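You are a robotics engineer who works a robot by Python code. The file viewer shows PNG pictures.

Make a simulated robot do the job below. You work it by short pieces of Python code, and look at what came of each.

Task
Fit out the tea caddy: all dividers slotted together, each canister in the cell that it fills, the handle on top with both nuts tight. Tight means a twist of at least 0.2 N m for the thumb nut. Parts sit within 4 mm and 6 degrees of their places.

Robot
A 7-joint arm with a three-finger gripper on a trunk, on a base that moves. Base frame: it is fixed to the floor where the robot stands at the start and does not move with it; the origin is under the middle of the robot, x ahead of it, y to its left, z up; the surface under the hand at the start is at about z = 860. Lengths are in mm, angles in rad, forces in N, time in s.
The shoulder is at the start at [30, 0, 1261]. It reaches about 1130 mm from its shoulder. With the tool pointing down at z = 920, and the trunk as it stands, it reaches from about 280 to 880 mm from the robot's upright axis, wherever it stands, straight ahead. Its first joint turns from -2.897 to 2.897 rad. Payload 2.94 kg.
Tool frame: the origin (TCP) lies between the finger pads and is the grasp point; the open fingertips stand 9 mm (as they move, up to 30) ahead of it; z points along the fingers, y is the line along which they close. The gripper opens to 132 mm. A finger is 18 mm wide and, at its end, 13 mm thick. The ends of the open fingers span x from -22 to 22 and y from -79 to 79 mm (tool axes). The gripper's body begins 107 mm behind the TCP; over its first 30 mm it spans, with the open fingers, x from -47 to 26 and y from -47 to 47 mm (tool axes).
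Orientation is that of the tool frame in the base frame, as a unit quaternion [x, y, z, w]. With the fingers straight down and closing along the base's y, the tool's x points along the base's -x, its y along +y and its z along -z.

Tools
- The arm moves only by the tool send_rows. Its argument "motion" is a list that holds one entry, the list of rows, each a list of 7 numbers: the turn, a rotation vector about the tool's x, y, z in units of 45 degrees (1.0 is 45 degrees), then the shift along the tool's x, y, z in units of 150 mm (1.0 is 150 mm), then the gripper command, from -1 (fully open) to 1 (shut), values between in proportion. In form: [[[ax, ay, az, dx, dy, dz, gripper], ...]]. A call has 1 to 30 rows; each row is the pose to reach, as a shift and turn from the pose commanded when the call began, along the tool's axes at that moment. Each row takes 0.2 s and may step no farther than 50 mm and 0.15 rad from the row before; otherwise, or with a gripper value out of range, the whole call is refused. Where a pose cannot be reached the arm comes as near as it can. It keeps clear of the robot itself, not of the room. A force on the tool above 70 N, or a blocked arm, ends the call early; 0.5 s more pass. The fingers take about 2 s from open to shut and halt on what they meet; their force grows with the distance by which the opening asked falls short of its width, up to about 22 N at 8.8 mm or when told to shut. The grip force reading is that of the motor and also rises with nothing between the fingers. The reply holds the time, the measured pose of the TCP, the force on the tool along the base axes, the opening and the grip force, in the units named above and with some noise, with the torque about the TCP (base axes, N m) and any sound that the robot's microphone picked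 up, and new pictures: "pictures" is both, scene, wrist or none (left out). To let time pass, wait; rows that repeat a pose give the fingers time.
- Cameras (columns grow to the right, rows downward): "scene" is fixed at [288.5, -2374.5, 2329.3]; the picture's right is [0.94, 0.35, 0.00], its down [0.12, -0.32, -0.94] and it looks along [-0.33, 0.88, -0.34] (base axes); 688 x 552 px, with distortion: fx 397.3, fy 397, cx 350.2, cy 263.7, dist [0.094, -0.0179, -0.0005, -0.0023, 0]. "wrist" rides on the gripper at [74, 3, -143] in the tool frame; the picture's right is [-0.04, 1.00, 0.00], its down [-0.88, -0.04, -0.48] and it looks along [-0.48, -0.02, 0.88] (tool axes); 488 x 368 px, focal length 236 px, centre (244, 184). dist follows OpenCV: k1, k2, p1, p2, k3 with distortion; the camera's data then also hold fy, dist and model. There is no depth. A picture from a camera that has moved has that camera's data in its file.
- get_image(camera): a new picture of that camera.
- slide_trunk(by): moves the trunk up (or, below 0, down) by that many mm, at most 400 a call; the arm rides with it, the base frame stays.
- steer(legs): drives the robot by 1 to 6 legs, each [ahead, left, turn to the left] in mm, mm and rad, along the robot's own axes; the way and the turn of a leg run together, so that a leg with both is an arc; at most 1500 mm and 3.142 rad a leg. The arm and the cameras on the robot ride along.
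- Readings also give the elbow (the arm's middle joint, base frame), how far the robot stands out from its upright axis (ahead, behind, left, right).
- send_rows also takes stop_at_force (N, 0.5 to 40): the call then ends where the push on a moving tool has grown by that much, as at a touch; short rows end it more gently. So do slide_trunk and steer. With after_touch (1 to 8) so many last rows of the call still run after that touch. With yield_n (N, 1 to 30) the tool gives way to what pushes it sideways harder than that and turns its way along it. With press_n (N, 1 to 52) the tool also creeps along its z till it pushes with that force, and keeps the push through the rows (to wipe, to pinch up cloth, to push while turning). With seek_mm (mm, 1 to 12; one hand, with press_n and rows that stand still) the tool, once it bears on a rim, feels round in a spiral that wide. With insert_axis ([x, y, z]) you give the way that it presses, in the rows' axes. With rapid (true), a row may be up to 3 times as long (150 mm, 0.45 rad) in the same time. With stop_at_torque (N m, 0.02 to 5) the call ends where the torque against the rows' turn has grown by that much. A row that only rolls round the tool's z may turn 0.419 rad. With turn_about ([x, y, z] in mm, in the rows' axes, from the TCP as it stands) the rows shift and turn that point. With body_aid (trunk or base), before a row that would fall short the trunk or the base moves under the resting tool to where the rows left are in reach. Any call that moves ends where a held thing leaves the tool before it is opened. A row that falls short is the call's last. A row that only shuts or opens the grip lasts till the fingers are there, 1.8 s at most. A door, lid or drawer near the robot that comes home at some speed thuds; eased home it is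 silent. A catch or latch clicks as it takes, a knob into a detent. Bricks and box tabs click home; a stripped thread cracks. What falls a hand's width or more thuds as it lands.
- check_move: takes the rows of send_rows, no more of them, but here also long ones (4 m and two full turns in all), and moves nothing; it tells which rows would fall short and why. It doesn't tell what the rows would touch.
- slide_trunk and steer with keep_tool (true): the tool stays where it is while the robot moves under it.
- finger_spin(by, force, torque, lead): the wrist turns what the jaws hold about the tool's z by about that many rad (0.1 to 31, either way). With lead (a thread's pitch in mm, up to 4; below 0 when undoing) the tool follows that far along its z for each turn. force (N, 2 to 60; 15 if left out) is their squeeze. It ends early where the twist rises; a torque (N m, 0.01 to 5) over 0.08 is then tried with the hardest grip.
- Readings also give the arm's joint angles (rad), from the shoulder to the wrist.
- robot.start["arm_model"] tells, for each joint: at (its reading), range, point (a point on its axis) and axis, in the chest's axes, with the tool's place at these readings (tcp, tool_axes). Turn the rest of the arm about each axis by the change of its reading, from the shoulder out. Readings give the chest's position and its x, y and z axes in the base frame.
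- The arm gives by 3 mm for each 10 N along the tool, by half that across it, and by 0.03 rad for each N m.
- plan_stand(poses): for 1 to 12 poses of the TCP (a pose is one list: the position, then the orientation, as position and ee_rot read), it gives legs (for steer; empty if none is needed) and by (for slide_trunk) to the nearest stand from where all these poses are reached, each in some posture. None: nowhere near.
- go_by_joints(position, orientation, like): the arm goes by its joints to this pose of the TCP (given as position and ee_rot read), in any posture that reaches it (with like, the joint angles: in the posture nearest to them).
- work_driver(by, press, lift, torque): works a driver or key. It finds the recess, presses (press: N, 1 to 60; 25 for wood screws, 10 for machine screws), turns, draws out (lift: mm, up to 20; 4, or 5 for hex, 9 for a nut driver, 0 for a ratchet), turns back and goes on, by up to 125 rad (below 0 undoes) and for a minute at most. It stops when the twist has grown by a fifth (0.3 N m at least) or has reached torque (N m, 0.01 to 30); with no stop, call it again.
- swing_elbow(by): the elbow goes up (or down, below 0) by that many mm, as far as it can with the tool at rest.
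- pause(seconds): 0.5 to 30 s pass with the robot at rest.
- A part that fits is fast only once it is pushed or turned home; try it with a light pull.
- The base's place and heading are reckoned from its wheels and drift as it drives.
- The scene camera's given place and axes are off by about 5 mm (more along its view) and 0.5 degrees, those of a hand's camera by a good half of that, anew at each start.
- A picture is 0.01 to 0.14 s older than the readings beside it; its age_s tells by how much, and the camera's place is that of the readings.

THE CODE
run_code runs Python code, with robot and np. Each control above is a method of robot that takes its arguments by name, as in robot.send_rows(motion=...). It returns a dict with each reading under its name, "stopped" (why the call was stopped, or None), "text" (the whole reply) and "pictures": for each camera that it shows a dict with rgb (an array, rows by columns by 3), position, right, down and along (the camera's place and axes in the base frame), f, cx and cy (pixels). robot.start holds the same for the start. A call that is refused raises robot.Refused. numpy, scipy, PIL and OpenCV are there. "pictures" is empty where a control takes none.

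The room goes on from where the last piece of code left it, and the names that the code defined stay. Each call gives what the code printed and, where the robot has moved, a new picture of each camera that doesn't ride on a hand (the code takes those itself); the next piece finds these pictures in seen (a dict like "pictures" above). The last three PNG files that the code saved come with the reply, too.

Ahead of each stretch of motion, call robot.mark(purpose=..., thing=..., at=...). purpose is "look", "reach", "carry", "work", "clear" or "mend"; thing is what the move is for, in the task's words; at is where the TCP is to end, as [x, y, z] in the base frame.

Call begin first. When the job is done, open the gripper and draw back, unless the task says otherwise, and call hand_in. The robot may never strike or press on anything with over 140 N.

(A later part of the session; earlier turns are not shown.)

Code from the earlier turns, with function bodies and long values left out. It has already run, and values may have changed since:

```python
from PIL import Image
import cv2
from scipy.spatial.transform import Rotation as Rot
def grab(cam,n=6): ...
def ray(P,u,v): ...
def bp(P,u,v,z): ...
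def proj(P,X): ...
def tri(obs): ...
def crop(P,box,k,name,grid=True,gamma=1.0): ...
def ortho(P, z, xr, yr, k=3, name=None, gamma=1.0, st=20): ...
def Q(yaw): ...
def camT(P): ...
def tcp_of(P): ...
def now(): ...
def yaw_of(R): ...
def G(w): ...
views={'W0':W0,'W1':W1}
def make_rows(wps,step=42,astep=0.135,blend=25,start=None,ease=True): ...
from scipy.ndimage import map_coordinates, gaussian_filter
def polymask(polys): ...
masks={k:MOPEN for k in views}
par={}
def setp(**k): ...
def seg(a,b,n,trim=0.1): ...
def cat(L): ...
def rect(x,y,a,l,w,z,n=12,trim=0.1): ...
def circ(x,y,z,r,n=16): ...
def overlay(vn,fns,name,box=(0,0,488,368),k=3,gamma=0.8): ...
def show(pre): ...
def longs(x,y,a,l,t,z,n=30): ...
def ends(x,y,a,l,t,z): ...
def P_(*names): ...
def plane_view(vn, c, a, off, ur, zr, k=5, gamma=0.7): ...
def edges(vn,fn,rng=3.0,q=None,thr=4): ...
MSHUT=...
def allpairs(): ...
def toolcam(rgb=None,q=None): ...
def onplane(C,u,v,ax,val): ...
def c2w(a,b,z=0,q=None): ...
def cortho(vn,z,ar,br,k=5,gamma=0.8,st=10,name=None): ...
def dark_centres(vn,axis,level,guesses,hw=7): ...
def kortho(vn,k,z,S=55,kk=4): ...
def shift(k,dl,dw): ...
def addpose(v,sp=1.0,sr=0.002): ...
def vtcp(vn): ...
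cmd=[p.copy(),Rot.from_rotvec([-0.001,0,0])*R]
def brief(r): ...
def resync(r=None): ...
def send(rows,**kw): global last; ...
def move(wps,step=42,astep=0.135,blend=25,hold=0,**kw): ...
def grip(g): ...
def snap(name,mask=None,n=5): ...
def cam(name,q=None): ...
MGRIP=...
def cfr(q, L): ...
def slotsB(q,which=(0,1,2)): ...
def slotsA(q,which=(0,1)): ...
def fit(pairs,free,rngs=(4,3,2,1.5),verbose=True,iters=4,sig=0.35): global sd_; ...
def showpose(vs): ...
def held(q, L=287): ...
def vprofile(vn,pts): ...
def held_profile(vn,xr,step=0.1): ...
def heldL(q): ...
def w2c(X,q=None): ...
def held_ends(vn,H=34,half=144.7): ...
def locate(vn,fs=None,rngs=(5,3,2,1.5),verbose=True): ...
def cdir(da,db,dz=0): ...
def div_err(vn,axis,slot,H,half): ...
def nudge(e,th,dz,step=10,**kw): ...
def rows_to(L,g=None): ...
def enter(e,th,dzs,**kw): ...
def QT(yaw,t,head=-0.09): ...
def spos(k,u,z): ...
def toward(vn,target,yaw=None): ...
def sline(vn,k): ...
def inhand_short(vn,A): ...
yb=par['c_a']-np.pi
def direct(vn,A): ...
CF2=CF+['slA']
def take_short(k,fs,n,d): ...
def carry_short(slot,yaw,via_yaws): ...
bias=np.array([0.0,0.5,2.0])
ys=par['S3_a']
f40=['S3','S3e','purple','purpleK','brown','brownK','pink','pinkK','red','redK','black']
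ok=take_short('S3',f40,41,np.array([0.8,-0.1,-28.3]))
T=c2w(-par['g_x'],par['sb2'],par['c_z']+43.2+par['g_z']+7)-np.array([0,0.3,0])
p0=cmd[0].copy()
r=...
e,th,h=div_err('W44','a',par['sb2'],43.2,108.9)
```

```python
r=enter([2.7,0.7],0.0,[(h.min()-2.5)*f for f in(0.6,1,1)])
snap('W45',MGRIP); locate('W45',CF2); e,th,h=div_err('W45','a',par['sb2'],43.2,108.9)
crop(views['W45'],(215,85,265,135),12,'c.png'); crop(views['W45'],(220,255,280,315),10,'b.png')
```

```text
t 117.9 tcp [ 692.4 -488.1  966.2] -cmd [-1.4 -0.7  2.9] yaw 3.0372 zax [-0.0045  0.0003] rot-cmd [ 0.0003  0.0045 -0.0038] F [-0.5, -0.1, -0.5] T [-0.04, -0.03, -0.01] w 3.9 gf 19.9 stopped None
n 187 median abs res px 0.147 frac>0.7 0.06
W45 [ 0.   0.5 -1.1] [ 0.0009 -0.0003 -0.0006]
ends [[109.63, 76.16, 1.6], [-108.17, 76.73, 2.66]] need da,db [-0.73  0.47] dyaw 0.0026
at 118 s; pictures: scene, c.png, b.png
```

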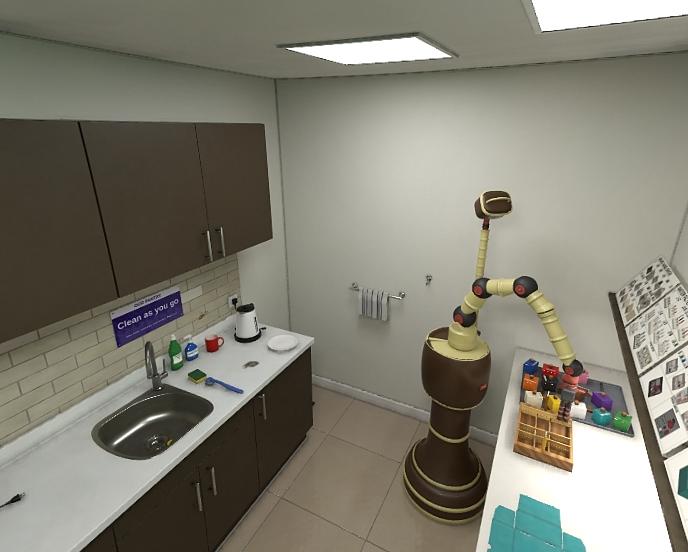

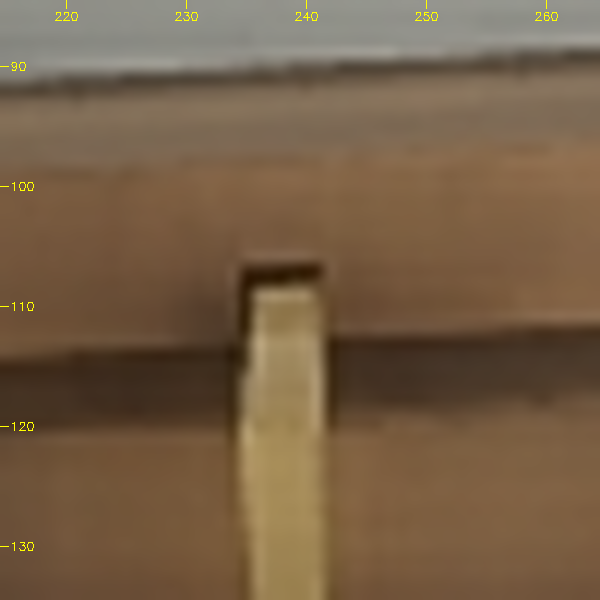

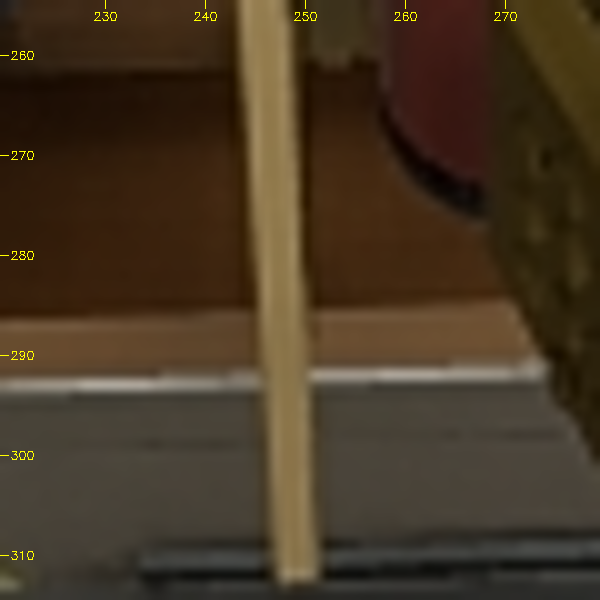

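```python
r=enter([-0.4,0.5],0.0005,[0.5,1.5,2.5,3.5,4.5,6,8,11,14,18,22,26,30,34,37,39,40.5,41.5],stop_at_force=3)
snap('W46',MGRIP); locate('W46',CF2); e,th,h=div_err('W46','a',par['sb2'],43.2,108.9)
print(held_profile('W46',(25,50)))
overlay('W46',CF2,'a.png')
```

```text
t 121.3 tcp [ 692.7 -488.2  936. ] -cmd [-0.8 -1.3 14.2] yaw 3.0354 zax [-0.0041  0.0017] rot-cmd [ 0.0016  0.0041 -0.0061] F [-0.4, -0.1, -0.9] T [-0.02, -0.02, 0.02] w 3.9 gf 20.6 stopped stopped in row 15: the force on the tool changed by as much as was asked; the commanded pose now lies on the row's line, as far along as the tool got
    ["stopped in row 15: the force on the tool changed by as much as was asked; the commanded pose now lies on the row's line, as far along as the tool got"]
n 140 median abs res px 0.133 frac>0.7 0.08
W46 [0.1 1.2 0. ] [-0.     -0.0008  0.0004]
ends [[109.68, 76.72, -27.17], [-108.12, 77.47, -26.31]] need da,db [-0.78 -0.17] dyaw 0.0035
[(25.5, 4), (26.5, 7), (40.4, 5), (42.0, -78), (43.0, 28), (46.2, 6), (48.8, 4)]
at 121 s; pictures: scene, a.png
```

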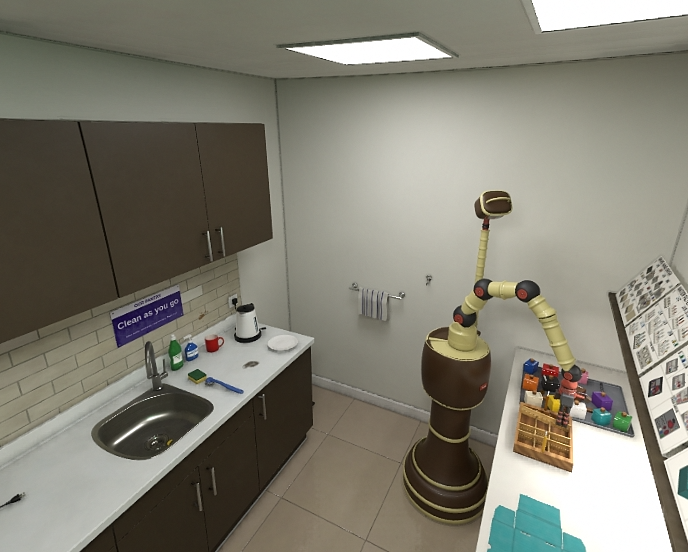

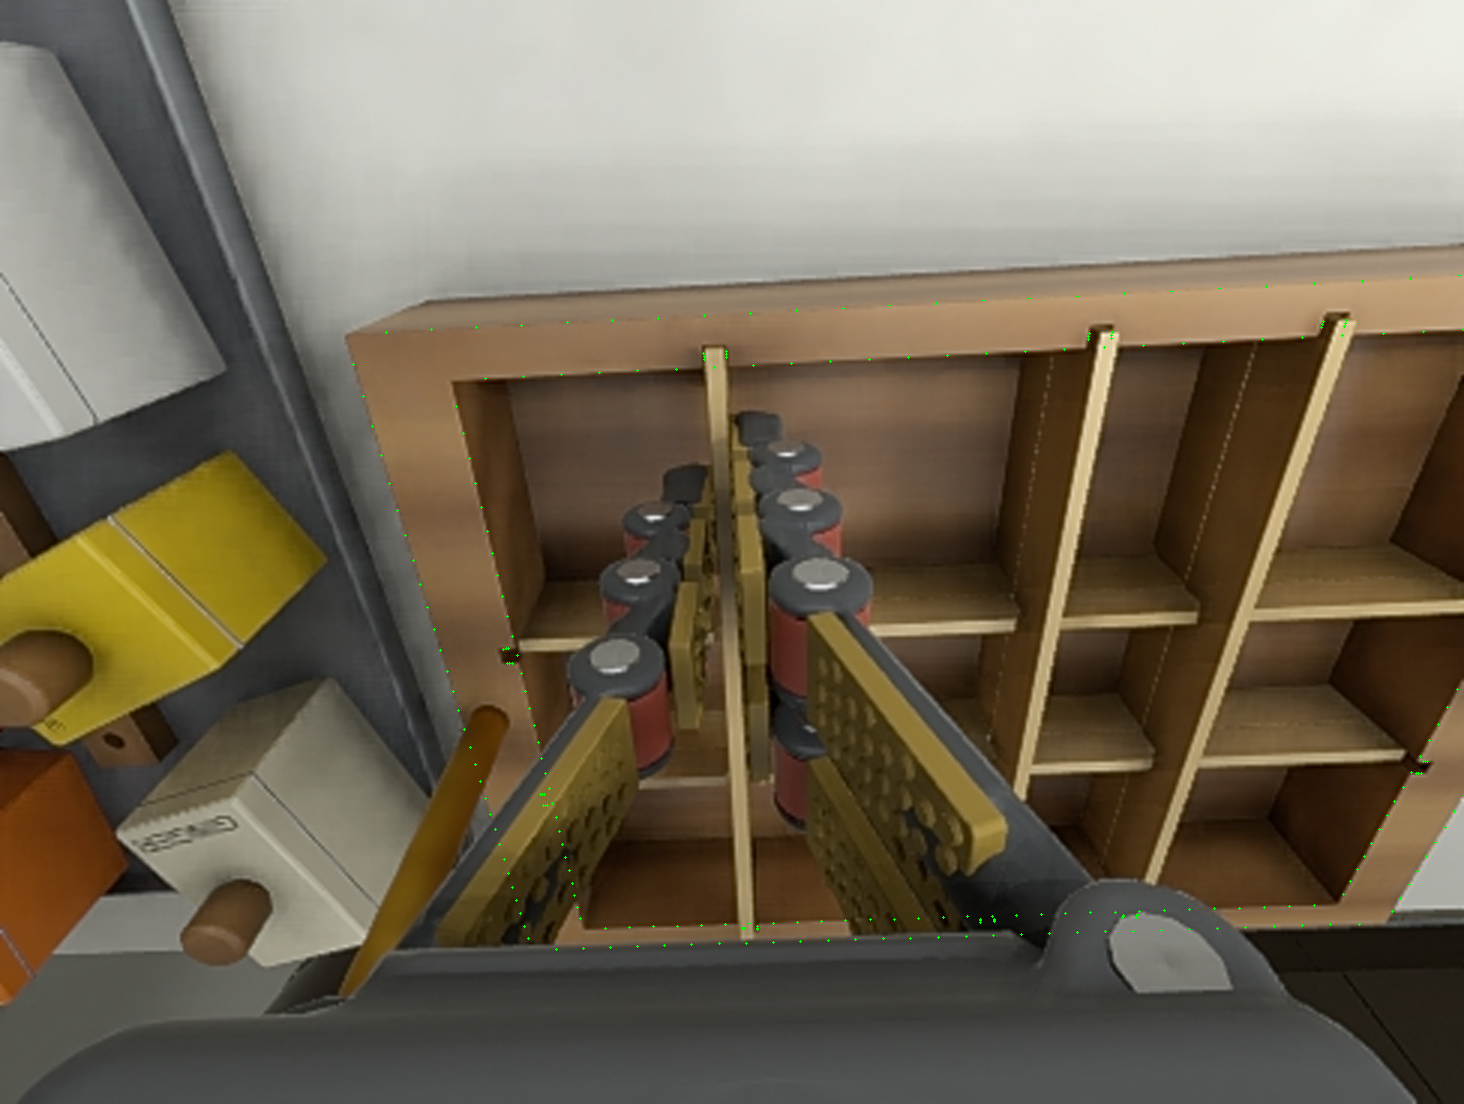

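```python
Sx=grab('scene',8)
a=cv2.resize(Sx['rgb'][395:475,505:590],None,fx=14,fy=14,interpolation=cv2.INTER_CUBIC); Image.fromarray(a).save('a.png')
crop(views['W46'],(200,190,300,320),9,'b.png',gamma=0.7)
# width of the top face along its length tells its depth
for vn in('W45','W46'):
    out=[]
    for v in(125,255,270,285,300,309):
        row=views[vn]['rgb'][v-1:v+2].astype(float).mean(0)@[.3,.6,.1]; us=np.arange(228,260,0.1); pr=np.interp(us,np.arange(488),row); g=np.gradient(gaussian_filter(pr,4))
        c=np.interp(v,[125,309],[238.3,249]); m=(us>c-6)&(us<c+6); l=us[m][np.argmax(g[m])]; rr=us[m][np.argmin(g[m])]; out.append((v,round(float(l),1),round(float(rr),1)))
    print(vn,out)
```

```text
W45 [(125, 234.6, 241.4), (255, 243.5, 248.4), (270, 244.5, 249.4), (285, 245.5, 249.8), (300, 246.5, 250.5), (309, 246.8, 251.3)]
W46 [(125, 235.2, 241.6), (255, 242.6, 248.0), (270, 243.6, 248.6), (285, 244.5, 249.6), (300, 245.5, 250.5), (309, 246.4, 250.5)]
at 121 s; pictures: a.png, b.png
```

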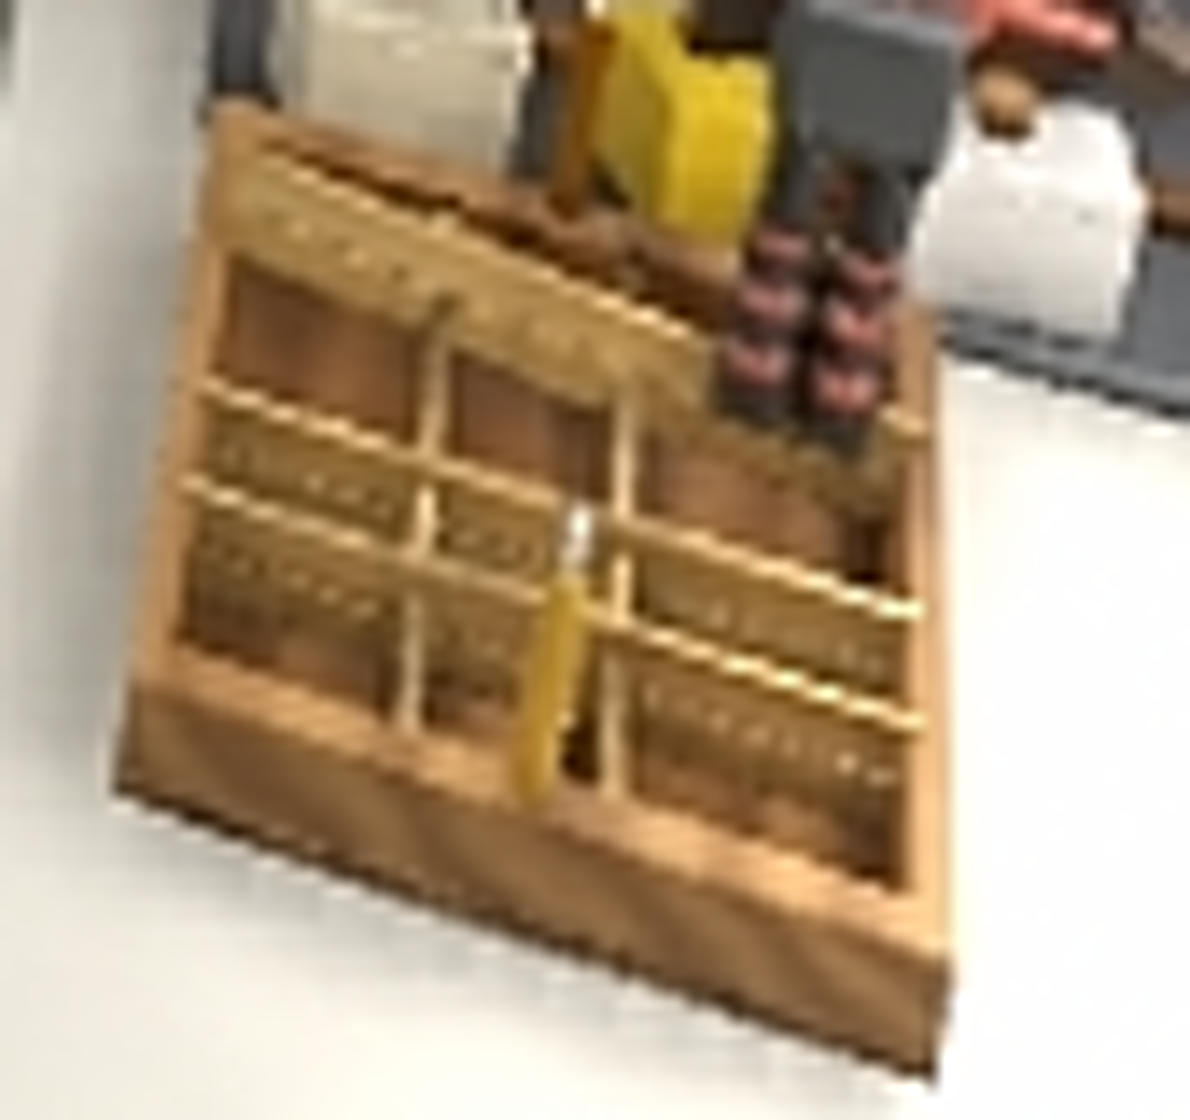

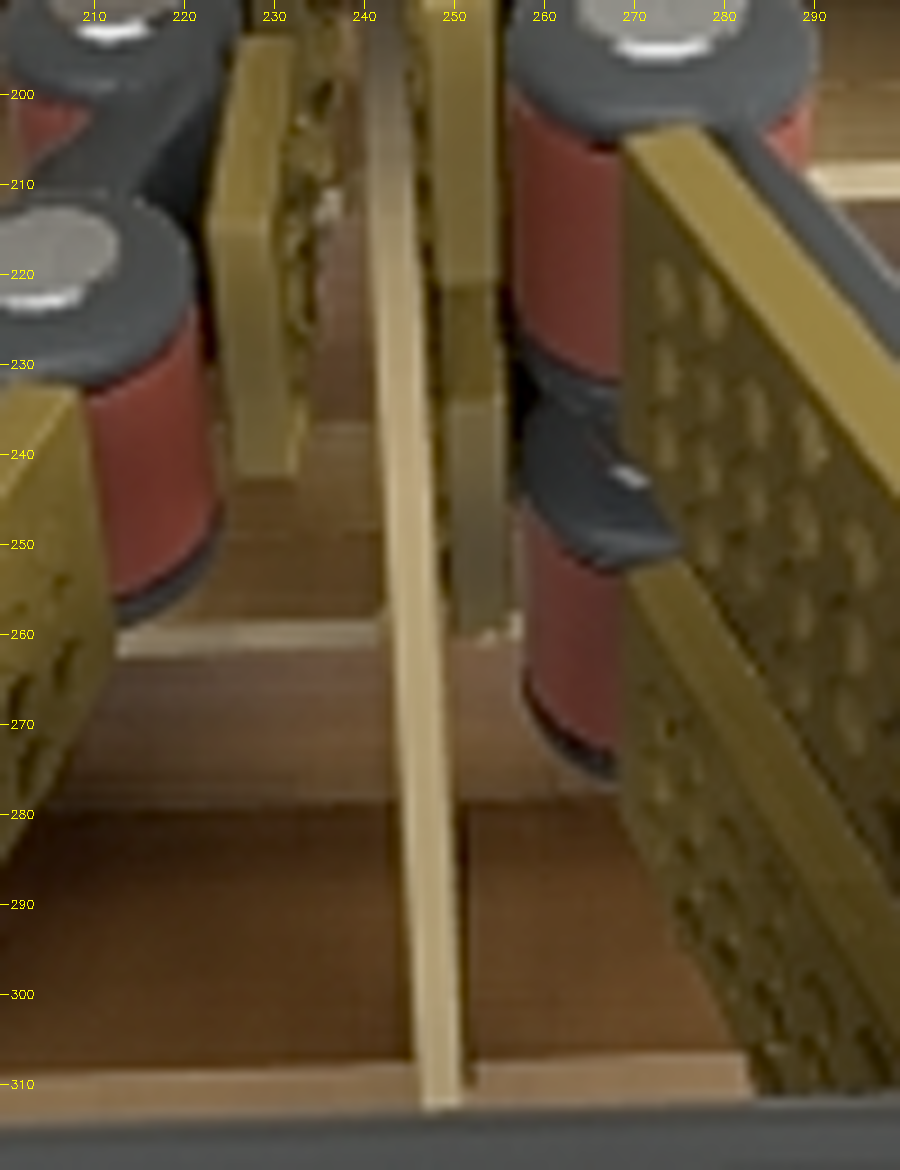

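```python
robot.mark(purpose='mend',thing='short divider',at=[690,-488,923])
setp(gp_a=0.149,g_z=8.4,g_x=-66.0)
def refit_held(vn):
    m=np.zeros((368,488),np.uint8); m[:120]=1; m[134:228]=1; m[310:]=1; masks['T:'+vn]=m
    fit([('T:'+vn,'heldS')],['g_y','g_a'],rngs=(2,1.5),verbose=False); show(['g_y','g_a'])
refit_held('W46'); e,th,h=div_err('W46','a',par['sb2'],43.2,107.7)
r=enter([-0.2,0],0.0035,[-0.3,-0.3])
snap('W47',MGRIP); locate('W47',CF2); refit_held('W47'); e,th,h=div_err('W47','a',par['sb2'],43.2,107.7)
crop(views['W47'],(220,255,280,315),10,'b.png',gamma=0.7)
```

```text
{'g_y': 0.5703, 'g_a': -0.0041}
ends [[105.54, 76.7, -33.22], [-109.75, 76.89, -0.38]] need da,db [2.1  0.12] dyaw 0.0009
t 121.7 tcp [ 692.  -486.7  936.5] -cmd [-0.5  1.5  0.2] yaw 3.0419 zax [0.0023 0.0054] rot-cmd [ 0.0038 -0.0064  0.003 ] F [-1.2, 0.3, 0.3] T [0.02, -0.01, -0.03] w 3.9 gf 19.8 stopped None
n 138 median abs res px 0.153 frac>0.7 0.04
W47 [ 1.3 -1.6 -0.6] [-0.001  -0.      0.0007]
{'g_y': 0.5867, 'g_a': -0.003}
ends [[105.74, 77.15, -32.84], [-109.72, 76.01, -1.15]] need da,db [1.99 0.34] dyaw -0.0053
at 122 s; pictures: scene, b.png
```

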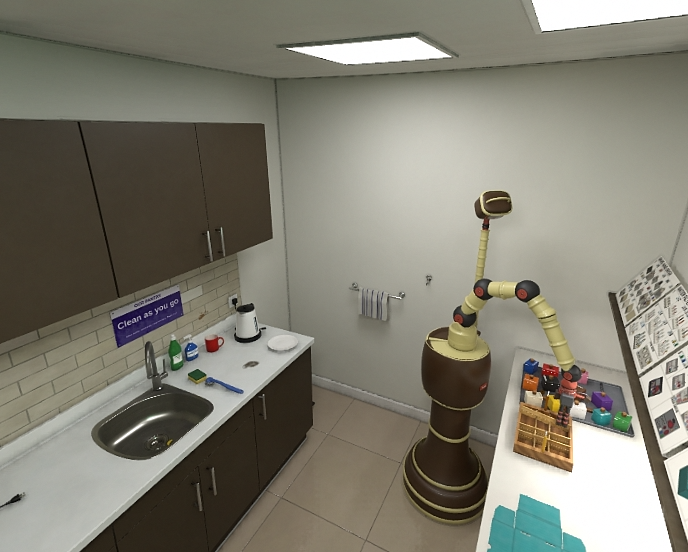

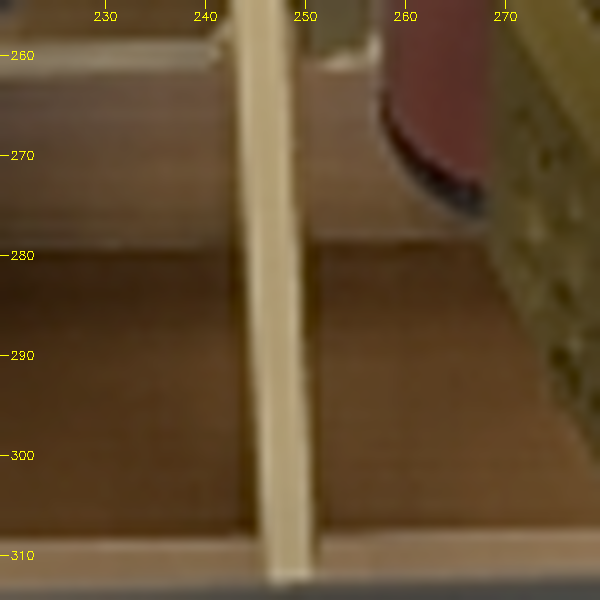

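```python
p,Rt=vtcp('W47'); piv=cmd[0]+(c2w(109.0,77,par['c_z'])-p)
L=[]
for a in(0.006,0.014,0.025,0.04,0.06,0.08,0.10,0.12,0.135,0.143):
    Rr=Rot.from_rotvec(cdir(0,1,0)*-a); L.append((piv+Rr.apply(cmd[0]-piv),Rr*cmd[1]))
r=send(rows_to(L),stop_at_torque=0.15)
snap('W48',MGRIP); locate('W48',CF2); refit_held('W48'); e,th,h=div_err('W48','a',par['sb2'],43.2,107.7)
print(held_profile('W48',(25,50)))
overlay('W48',CF2,'a.png')
Sx=grab('scene',8); Image.fromarray(cv2.resize(Sx['rgb'][395:475,505:590],None,fx=12,fy=12,interpolation=cv2.INTER_CUBIC)).save('b.png')
```

```text
t 122.7 tcp [ 691.3 -486.5  937.7] -cmd [2.  1.3 7.1] yaw 3.0425 zax [ 0.0027 -0.0055] rot-cmd [0.0069 0.1355 0.0031] F [-1.5, 0.7, 0.0] T [-0.03, 0.01, 0.02] w 3.9 gf 19.4 stopped stopped in row 3: the torque grew by the amount asked; the commanded pose is now the measured one
    ['stopped in row 3: the torque grew by the amount asked; the commanded pose is now the measured one']
n 141 median abs res px 0.126 frac>0.7 0.04
W48 [ 1.3 -0.5 -0.6] [ 0.0018 -0.0008  0.0006]
{'g_y': 0.5691, 'g_a': -0.0037}
ends [[105.8, 77.26, -32.6], [-109.72, 76.12, -1.34]] need da,db [1.96 0.23] dyaw -0.0053
[(25.4, 5), (40.9, -71), (42.2, 14), (44.2, 5), (45.0, 6)]
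at 123 s; pictures: scene, a.png, b.png
```

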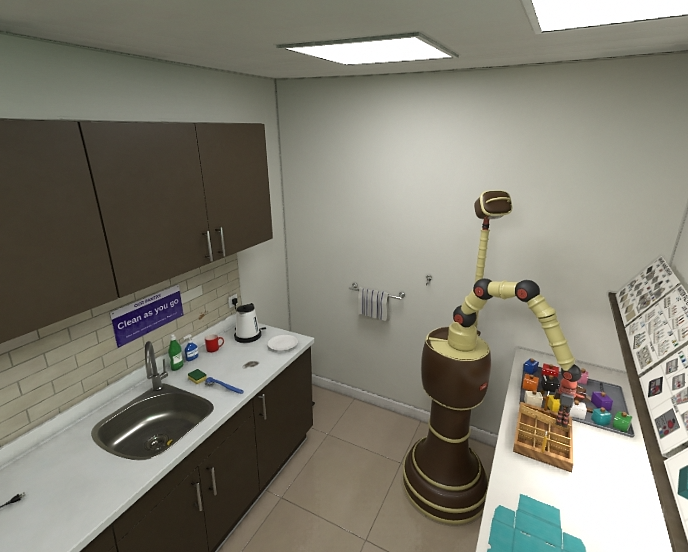

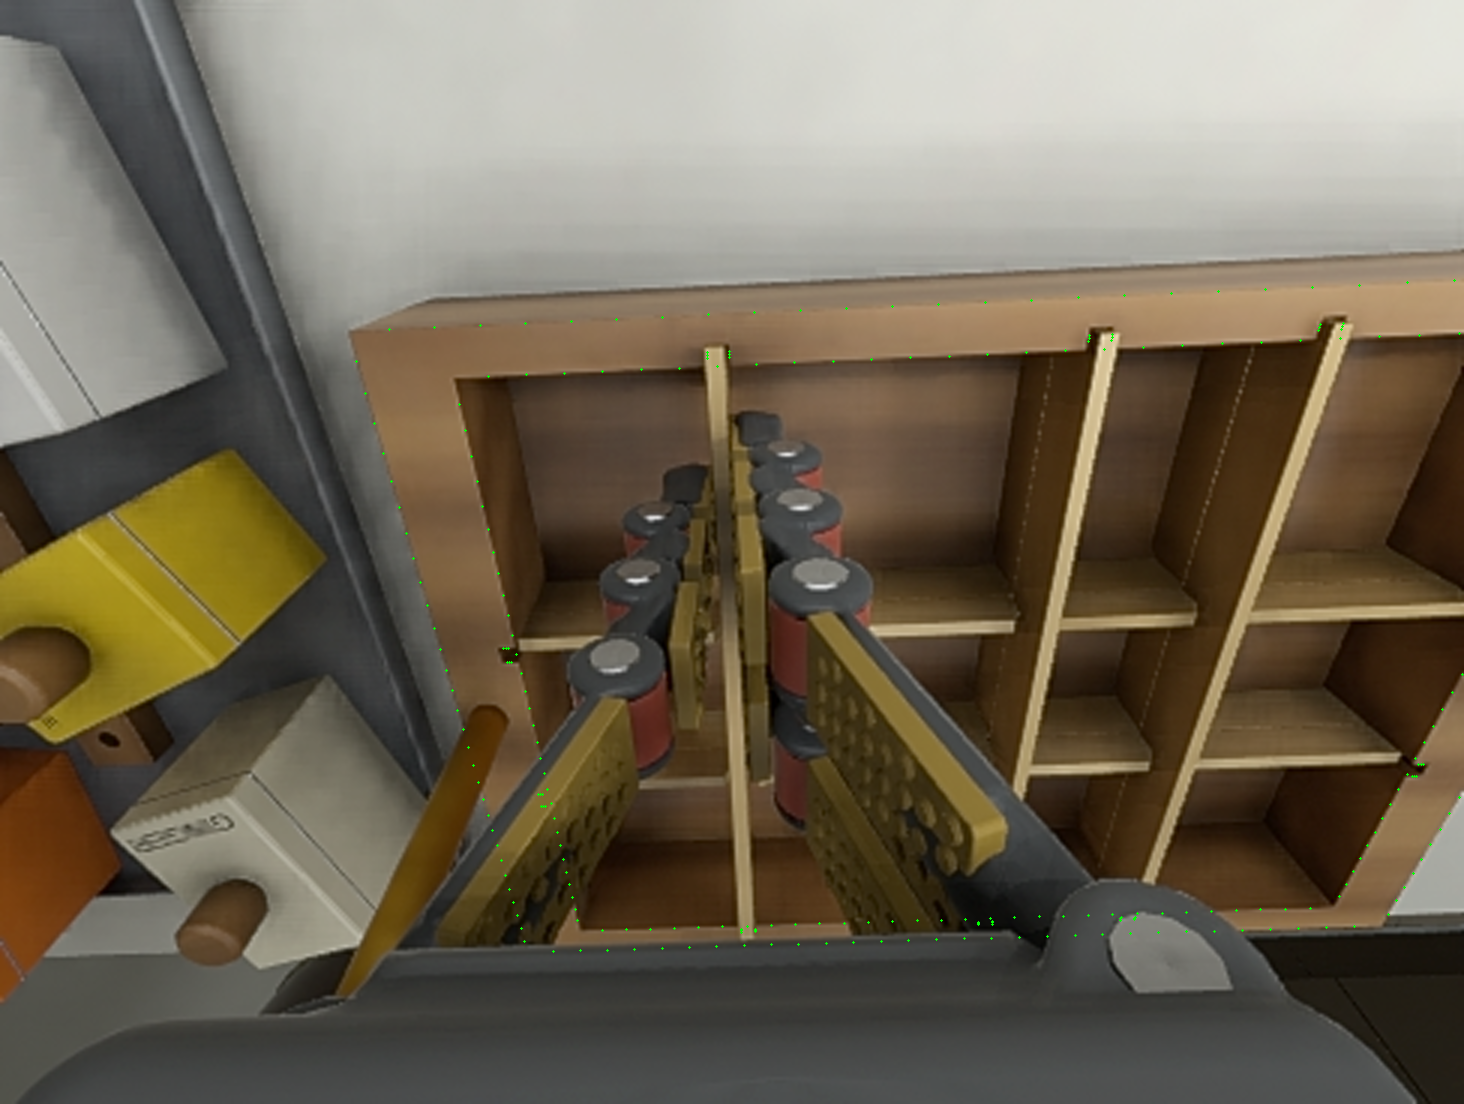

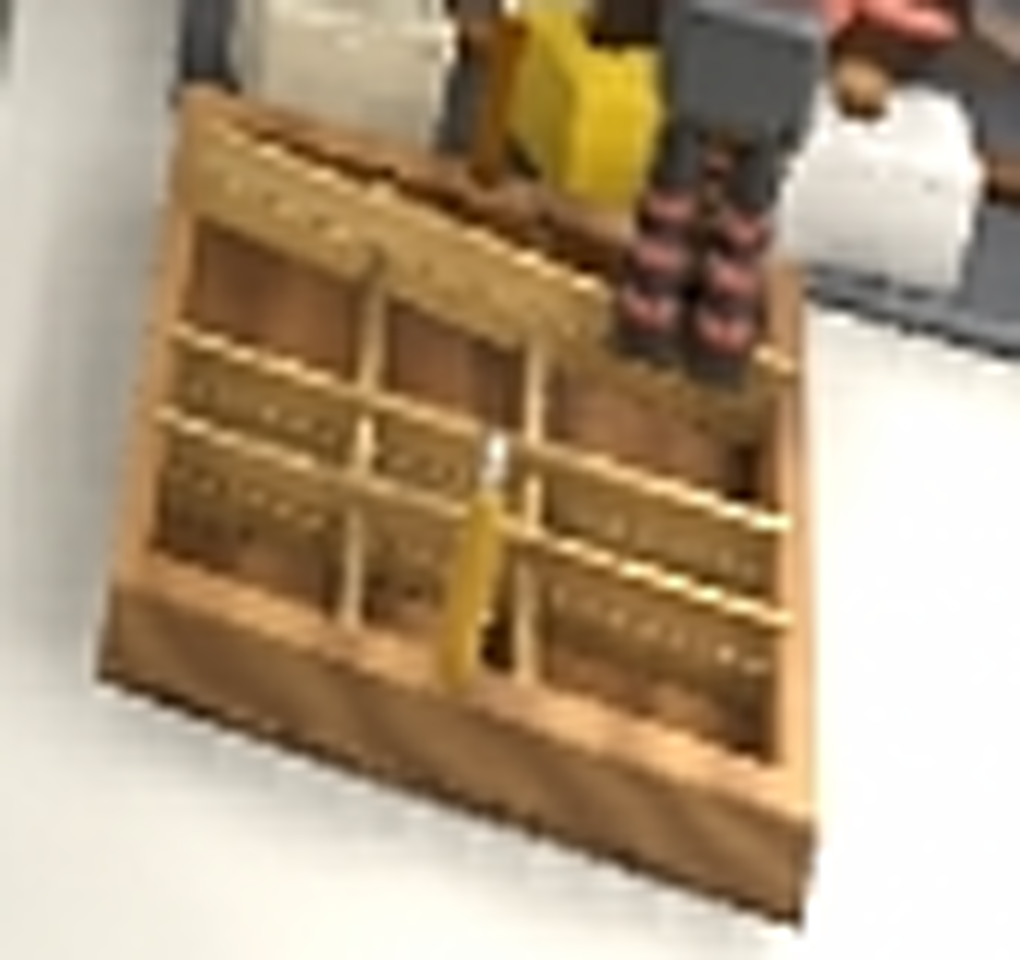

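```python
p,Rt=vtcp('W48'); piv=cmd[0]+(c2w(-109.7,76.5,par['c_z'])-p)
L=[]
for f in(0.08,0.25,0.45,0.65,0.85,1,1):
    Rr=Rot.from_rotvec(cdir(0,1,0)*-0.108*f); L.append((piv+Rr.apply(cmd[0]-piv)+cdir(0.8*f,0,2.5*min(1,f*3)),Rr*cmd[1]))
r=send(rows_to(L),stop_at_force=6)
snap('W49',MGRIP); locate('W49',CF2); refit_held('W49'); e,th,h=div_err('W49','a',par['sb2'],43.2,107.7)
print(held_profile('W49',(25,50)))
overlay('W49',CF2,'a.png'); crop(views['W49'],(220,255,280,315),10,'c.png',gamma=0.7)
Sx=grab('scene',8); Image.fromarray(cv2.resize(Sx['rgb'][395:475,505:590],None,fx=12,fy=12,interpolation=cv2.INTER_CUBIC)).save('b.png')
```

```text
t 124.6 tcp [ 688.7 -485.4  958.8] -cmd [ 0.3  0.8 -0.7] yaw 3.0422 zax [ 0.1102 -0.0131] rot-cmd [ 0.0033 -0.0003  0.0001] F [0.6, -0.5, 0.5] T [0.04, -0.05, 0.01] w 3.9 gf 19.6 stopped None
n 158 median abs res px 0.133 frac>0.7 0.08
W49 [ 0.2 -0.6 -1. ] [ 0.0002 -0.0006 -0.    ]
{'g_y': 0.586, 'g_a': -0.0036}
ends [[108.05, 77.21, -7.06], [-109.58, 76.25, 0.83]] need da,db [0.76 0.19] dyaw -0.0044
[(25.5, 6), (40.8, -21), (41.5, 6), (42.7, -87), (44.5, 77)]
at 125 s; pictures: scene, a.png, c.png, b.png
```

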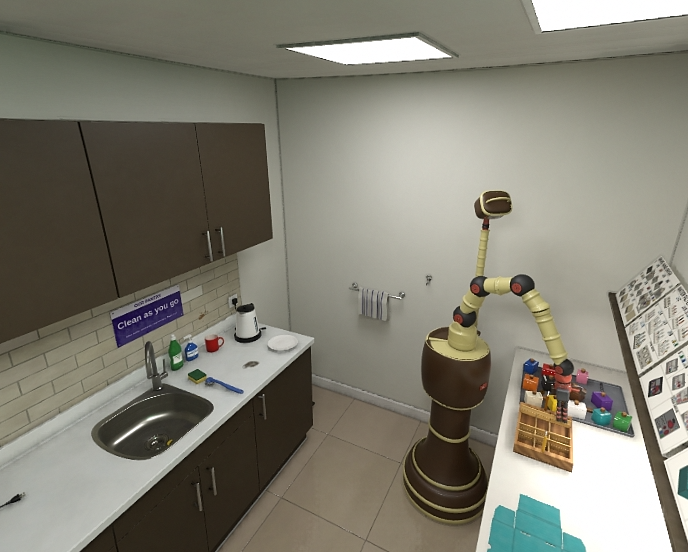

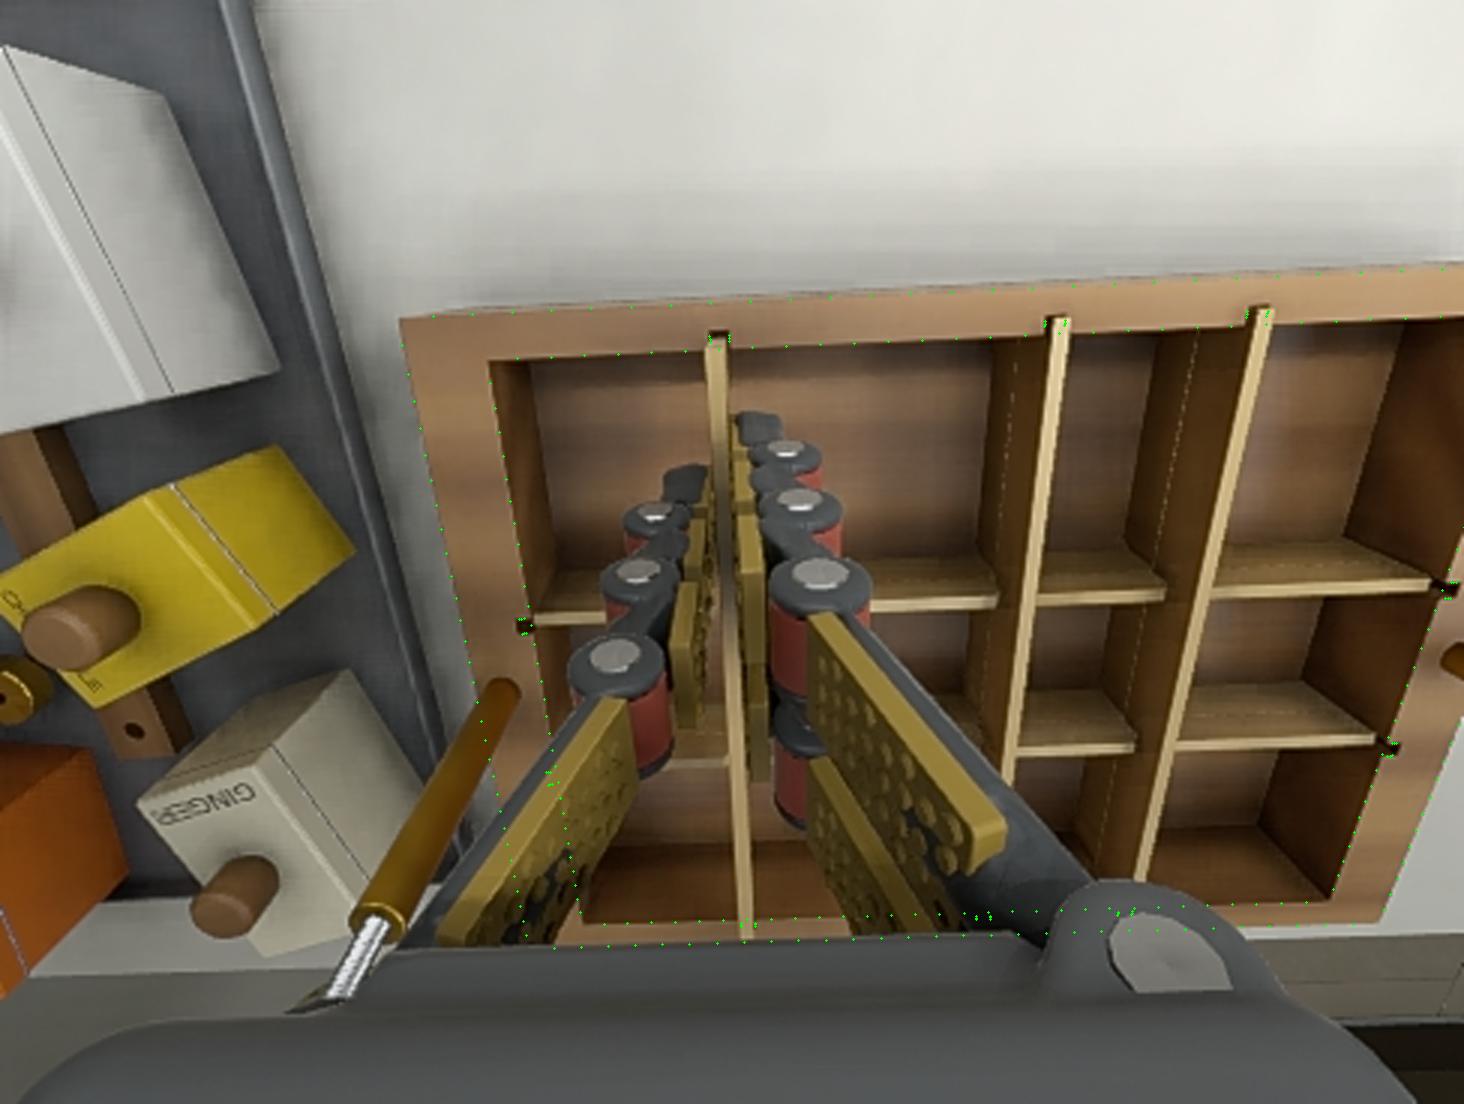

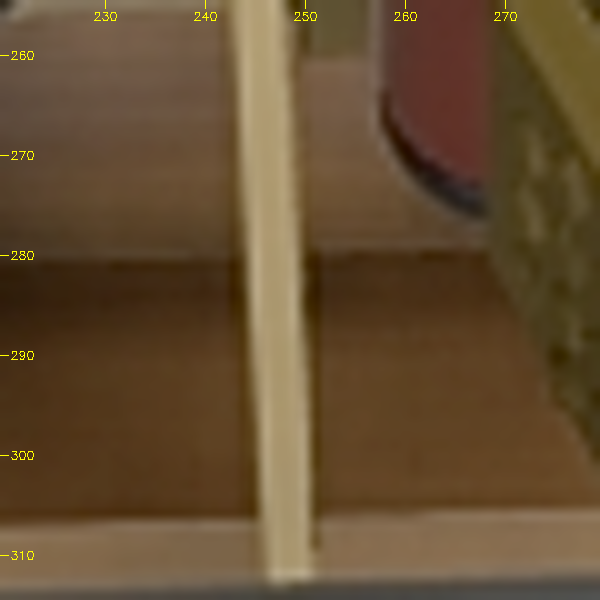

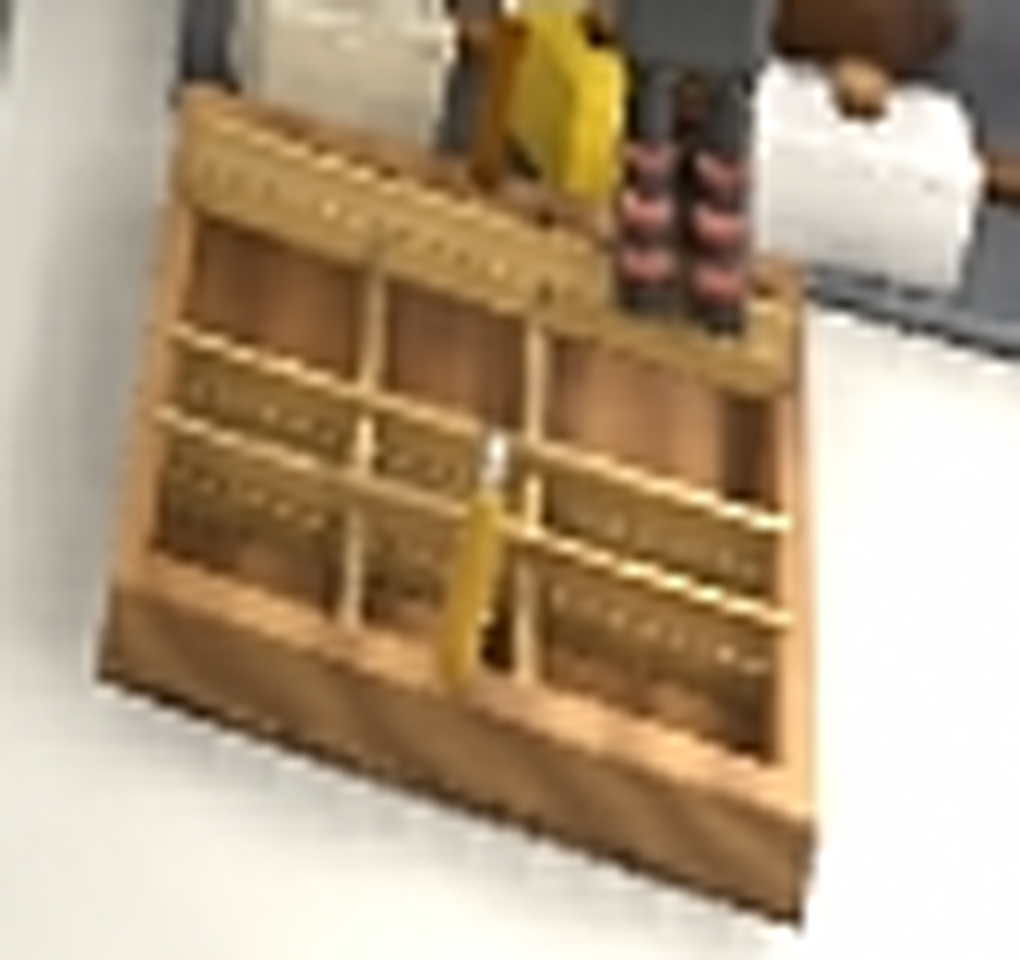

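```python
for vn in('W45','W46','W47','W49'):
    C=cam(vn); c=proj(C,c2w(-107.2,par['sb2'],par['c_z']))[0]
    bs=np.arange(70,84.1,0.5)
    pr=np.mean([vprofile(vn,proj(C,np.array([c2w(a,b,par['c_z']) for b in bs]))).mean(1) for a in(-106,-107,-108)],0)
    print(vn,c.round(1),' '.join('%3d'%x for x in pr))
print('   ',' '*12,' '.join('%3.0f'%b if b%1==0 else '   ' for b in bs))
for vn in('W35','W44','W45','W49'):
    print(vn,dark_centres(vn,0,107.5,[77]) if vn in('W35','W44') else '',dark_centres(vn,0,-107.5,[77]) if vn=='W35' else '')
for vn in('W7','W8','W14','W15','W28','W29'): print(vn,dark_centres(vn,0,-107.3,[77]),dark_centres(vn,0,107.3,[77]) if vn[1:] not in('28','29') else '')
Image.fromarray(np.hstack([cortho(vn,par['c_z'],(-118,-90),(65,89),16,0.7,4) for vn in('W45','W46','W47','W49')])).save('a.png')
```

```text
W45 [248.5 286.8]  78  78  78  78  79  79  74  68  68  74  81  93 105 111 110 108 109 109 109 109 109  90  71  62  63  64  65  66  67
W46 [249.6 308.8]  76  75  74  74  74  74  75  61  45  40  43  56  89 119 117 115 114 113 114 117 115  98  82  74  68  67  69  70  71
W47 [248.7 309.5]  74  74  73  74  74  74  73  68  59  63  90 115 115 115 115 114 115 117 114 100  86  77  68  68  70  71  72  73  73
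W49 [249.  307.8]  72  71  71  71  72  73  72  71  64  58  75 100 112 112 112 111 111 112 114 108  97  85  73  62  64  65  67  68  68
                  70      71      72      73      74      75      76      77      78      79      80      81      82      83      84
W35 [(np.float64(76.96), np.float64(4.7))] [(np.float64(77.03), np.float64(5.2))]
W44 [(np.float64(76.97), np.float64(5.2))] 
W45  
W49  
W7 [(np.float64(76.81), np.float64(5.4))] [(np.float64(76.9), np.float64(5.3))]
W8 [(np.float64(76.89), np.float64(5.2))] [(np.float64(76.87), np.float64(5.2))]
W14 [(np.float64(76.9), np.float64(5.1))] [(np.float64(76.91), np.float64(5.1))]
W15 [(np.float64(76.95), np.float64(5.4))] [(np.float64(76.86), np.float64(5.2))]
W28 [(np.float64(76.95), np.float64(4.7))] 
W29 [(np.float64(76.98), np.float64(4.7))]
at 125 s; pictures: a.png
```

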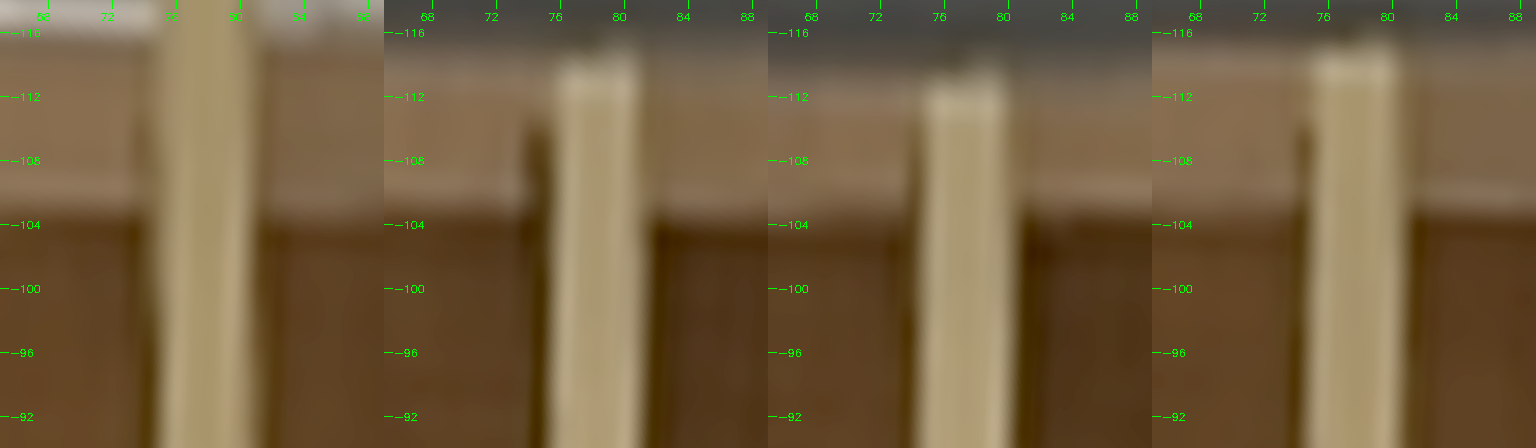

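```python
p,Rt=vtcp('W49'); piv=cmd[0]+(c2w(108.5,77,par['c_z']-4)-p)
L=[]
for a in(0.004,0.008,0.013,0.019,0.026,0.033,0.038,0.038):
    Rr=Rot.from_rotvec(cdir(0,1,0)*-a); L.append((piv+Rr.apply(cmd[0]-piv)+cdir(0.5,0,0),Rr*cmd[1]))
r=send(rows_to(L),stop_at_torque=0.15)
snap('W50',MGRIP); locate('W50',CF2); refit_held('W50'); e,th,h=div_err('W50','a',par['sb2'],43.2,107.7)
print(held_profile('W50',(25,50)))
Sx=grab('scene',8); Image.fromarray(cv2.resize(Sx['rgb'][395:475,505:590],None,fx=12,fy=12,interpolation=cv2.INTER_CUBIC)).save('b.png')
cortho('W50',par['c_z'],(-118,-90),(65,89),16,0.7,4,'a.png');
```

```text
t 126.3 tcp [ 686.8 -486.2  957.1] -cmd [-0.2 -0.1 -0.7] yaw 3.0407 zax [ 0.1475 -0.0119] rot-cmd [ 0.0084 -0.0001 -0.0005] F [0.1, -0.4, -0.4] T [0.01, -0.01, -0.01] w 3.9 gf 19.8 stopped None
n 143 median abs res px 0.198 frac>0.7 0.08
W50 [ 1.1 -0.5  0.3] [-0.0006  0.0001 -0.0001]
{'g_y': 0.6058, 'g_a': -0.003}
ends [[108.77, 76.95, -7.08], [-109.01, 76.31, -7.2]] need da,db [0.12 0.29] dyaw -0.0029
[(25.4, 5), (40.7, -13), (41.4, 8), (42.7, -100), (44.0, 81), (49.5, 25)]
at 126 s; pictures: scene, b.png, a.png
```

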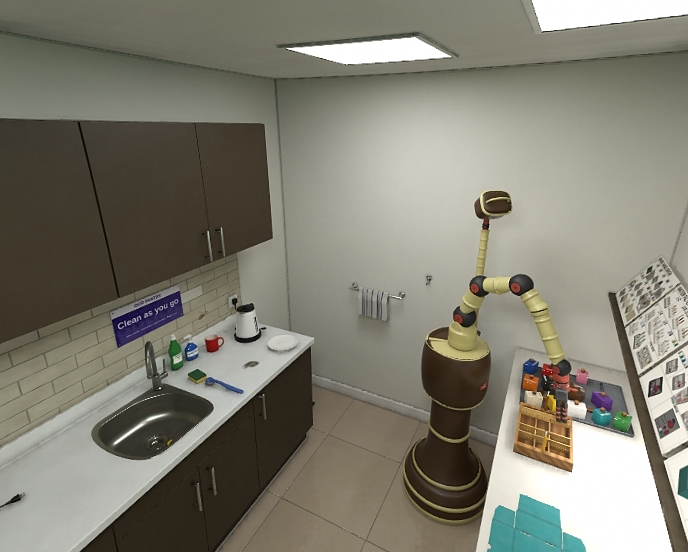

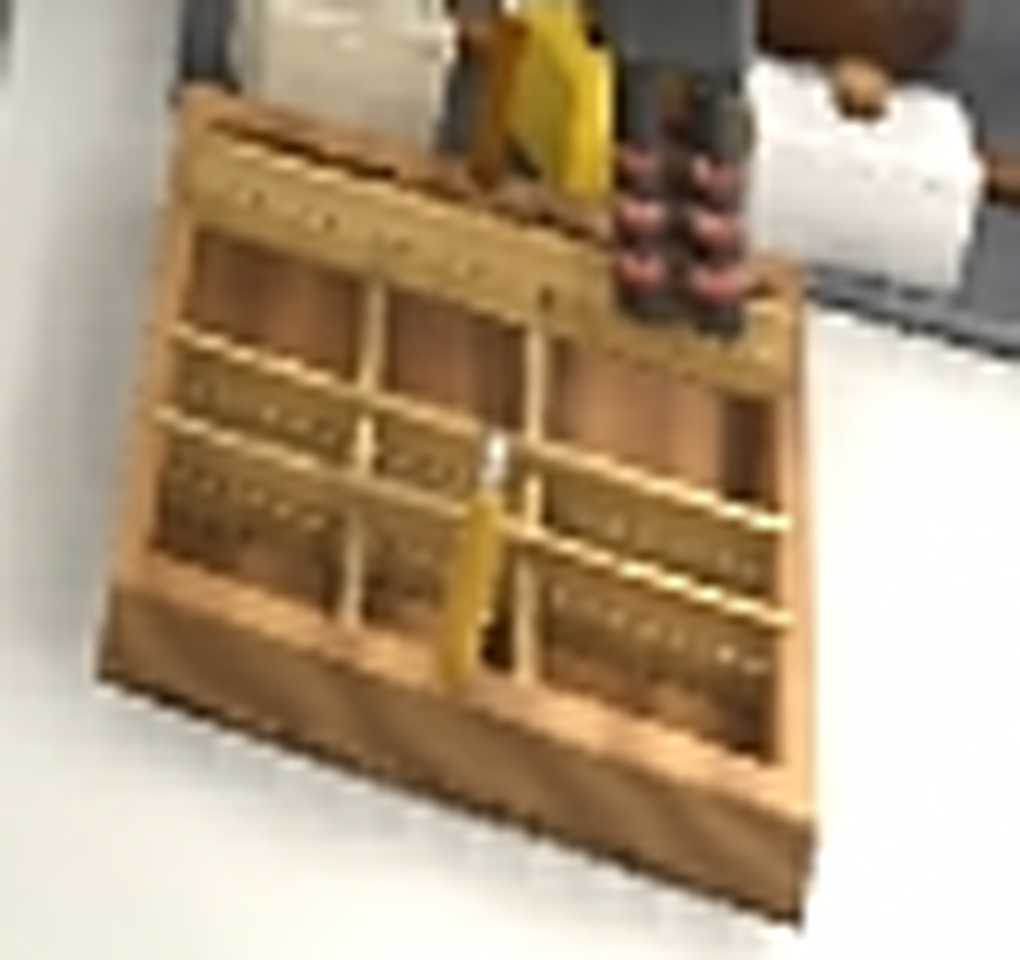

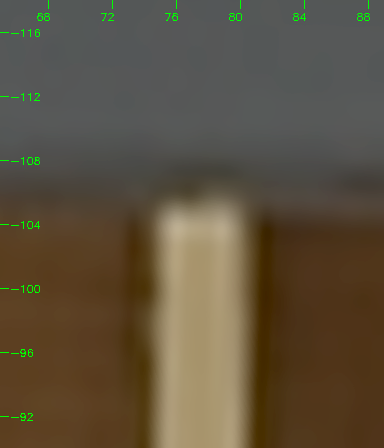

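```python
robot.mark(purpose='carry',thing='short divider',at=[687,-486,925])
r=enter([0,0.2],0,[1.5,3.5,6,9,12,15,18,21,24,27,29.5,31,32.3],stop_at_force=4)
snap('W51',MGRIP); locate('W51',CF2); e,th,h=div_err('W51','a',par['sb2'],43.2,107.7)
print(held_profile('W51',(25,50)))
overlay('W51',CF2,'a.png')
Sx=grab('scene',8); Image.fromarray(cv2.resize(Sx['rgb'][395:475,505:590],None,fx=12,fy=12,interpolation=cv2.INTER_CUBIC)).save('b.png')
```

```text
t 129.7 tcp [ 687.4 -486.6  926.6] -cmd [ 0.3 -0.7  1.1] yaw 3.0386 zax [ 0.148  -0.0119] rot-cmd [ 0.0087 -0.0006 -0.0026] F [0.1, 0.3, -0.2] T [0.0, 0.01, -0.03] w 3.9 gf 20.0 stopped stopped in row 13: the force on the tool changed by as much as was asked; the commanded pose now lies on the row's line, as far along as the tool got
    ["stopped in row 13: the force on the tool changed by as much as was asked; the commanded pose now lies on the row's line, as far along as the tool got"]
n 104 median abs res px 0.309 frac>0.7 0.14
W51 [ 0.8 -0.5 -0.9] [-0.0005 -0.0002  0.0007]
ends [[109.31, 76.71, -38.32], [-108.47, 76.32, -38.61]] need da,db [-0.42  0.41] dyaw -0.0018
[(25.5, 5), (39.9, 6), (40.9, -112), (42.4, 51), (49.3, 40)]
at 130 s; pictures: scene, a.png, b.png
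```

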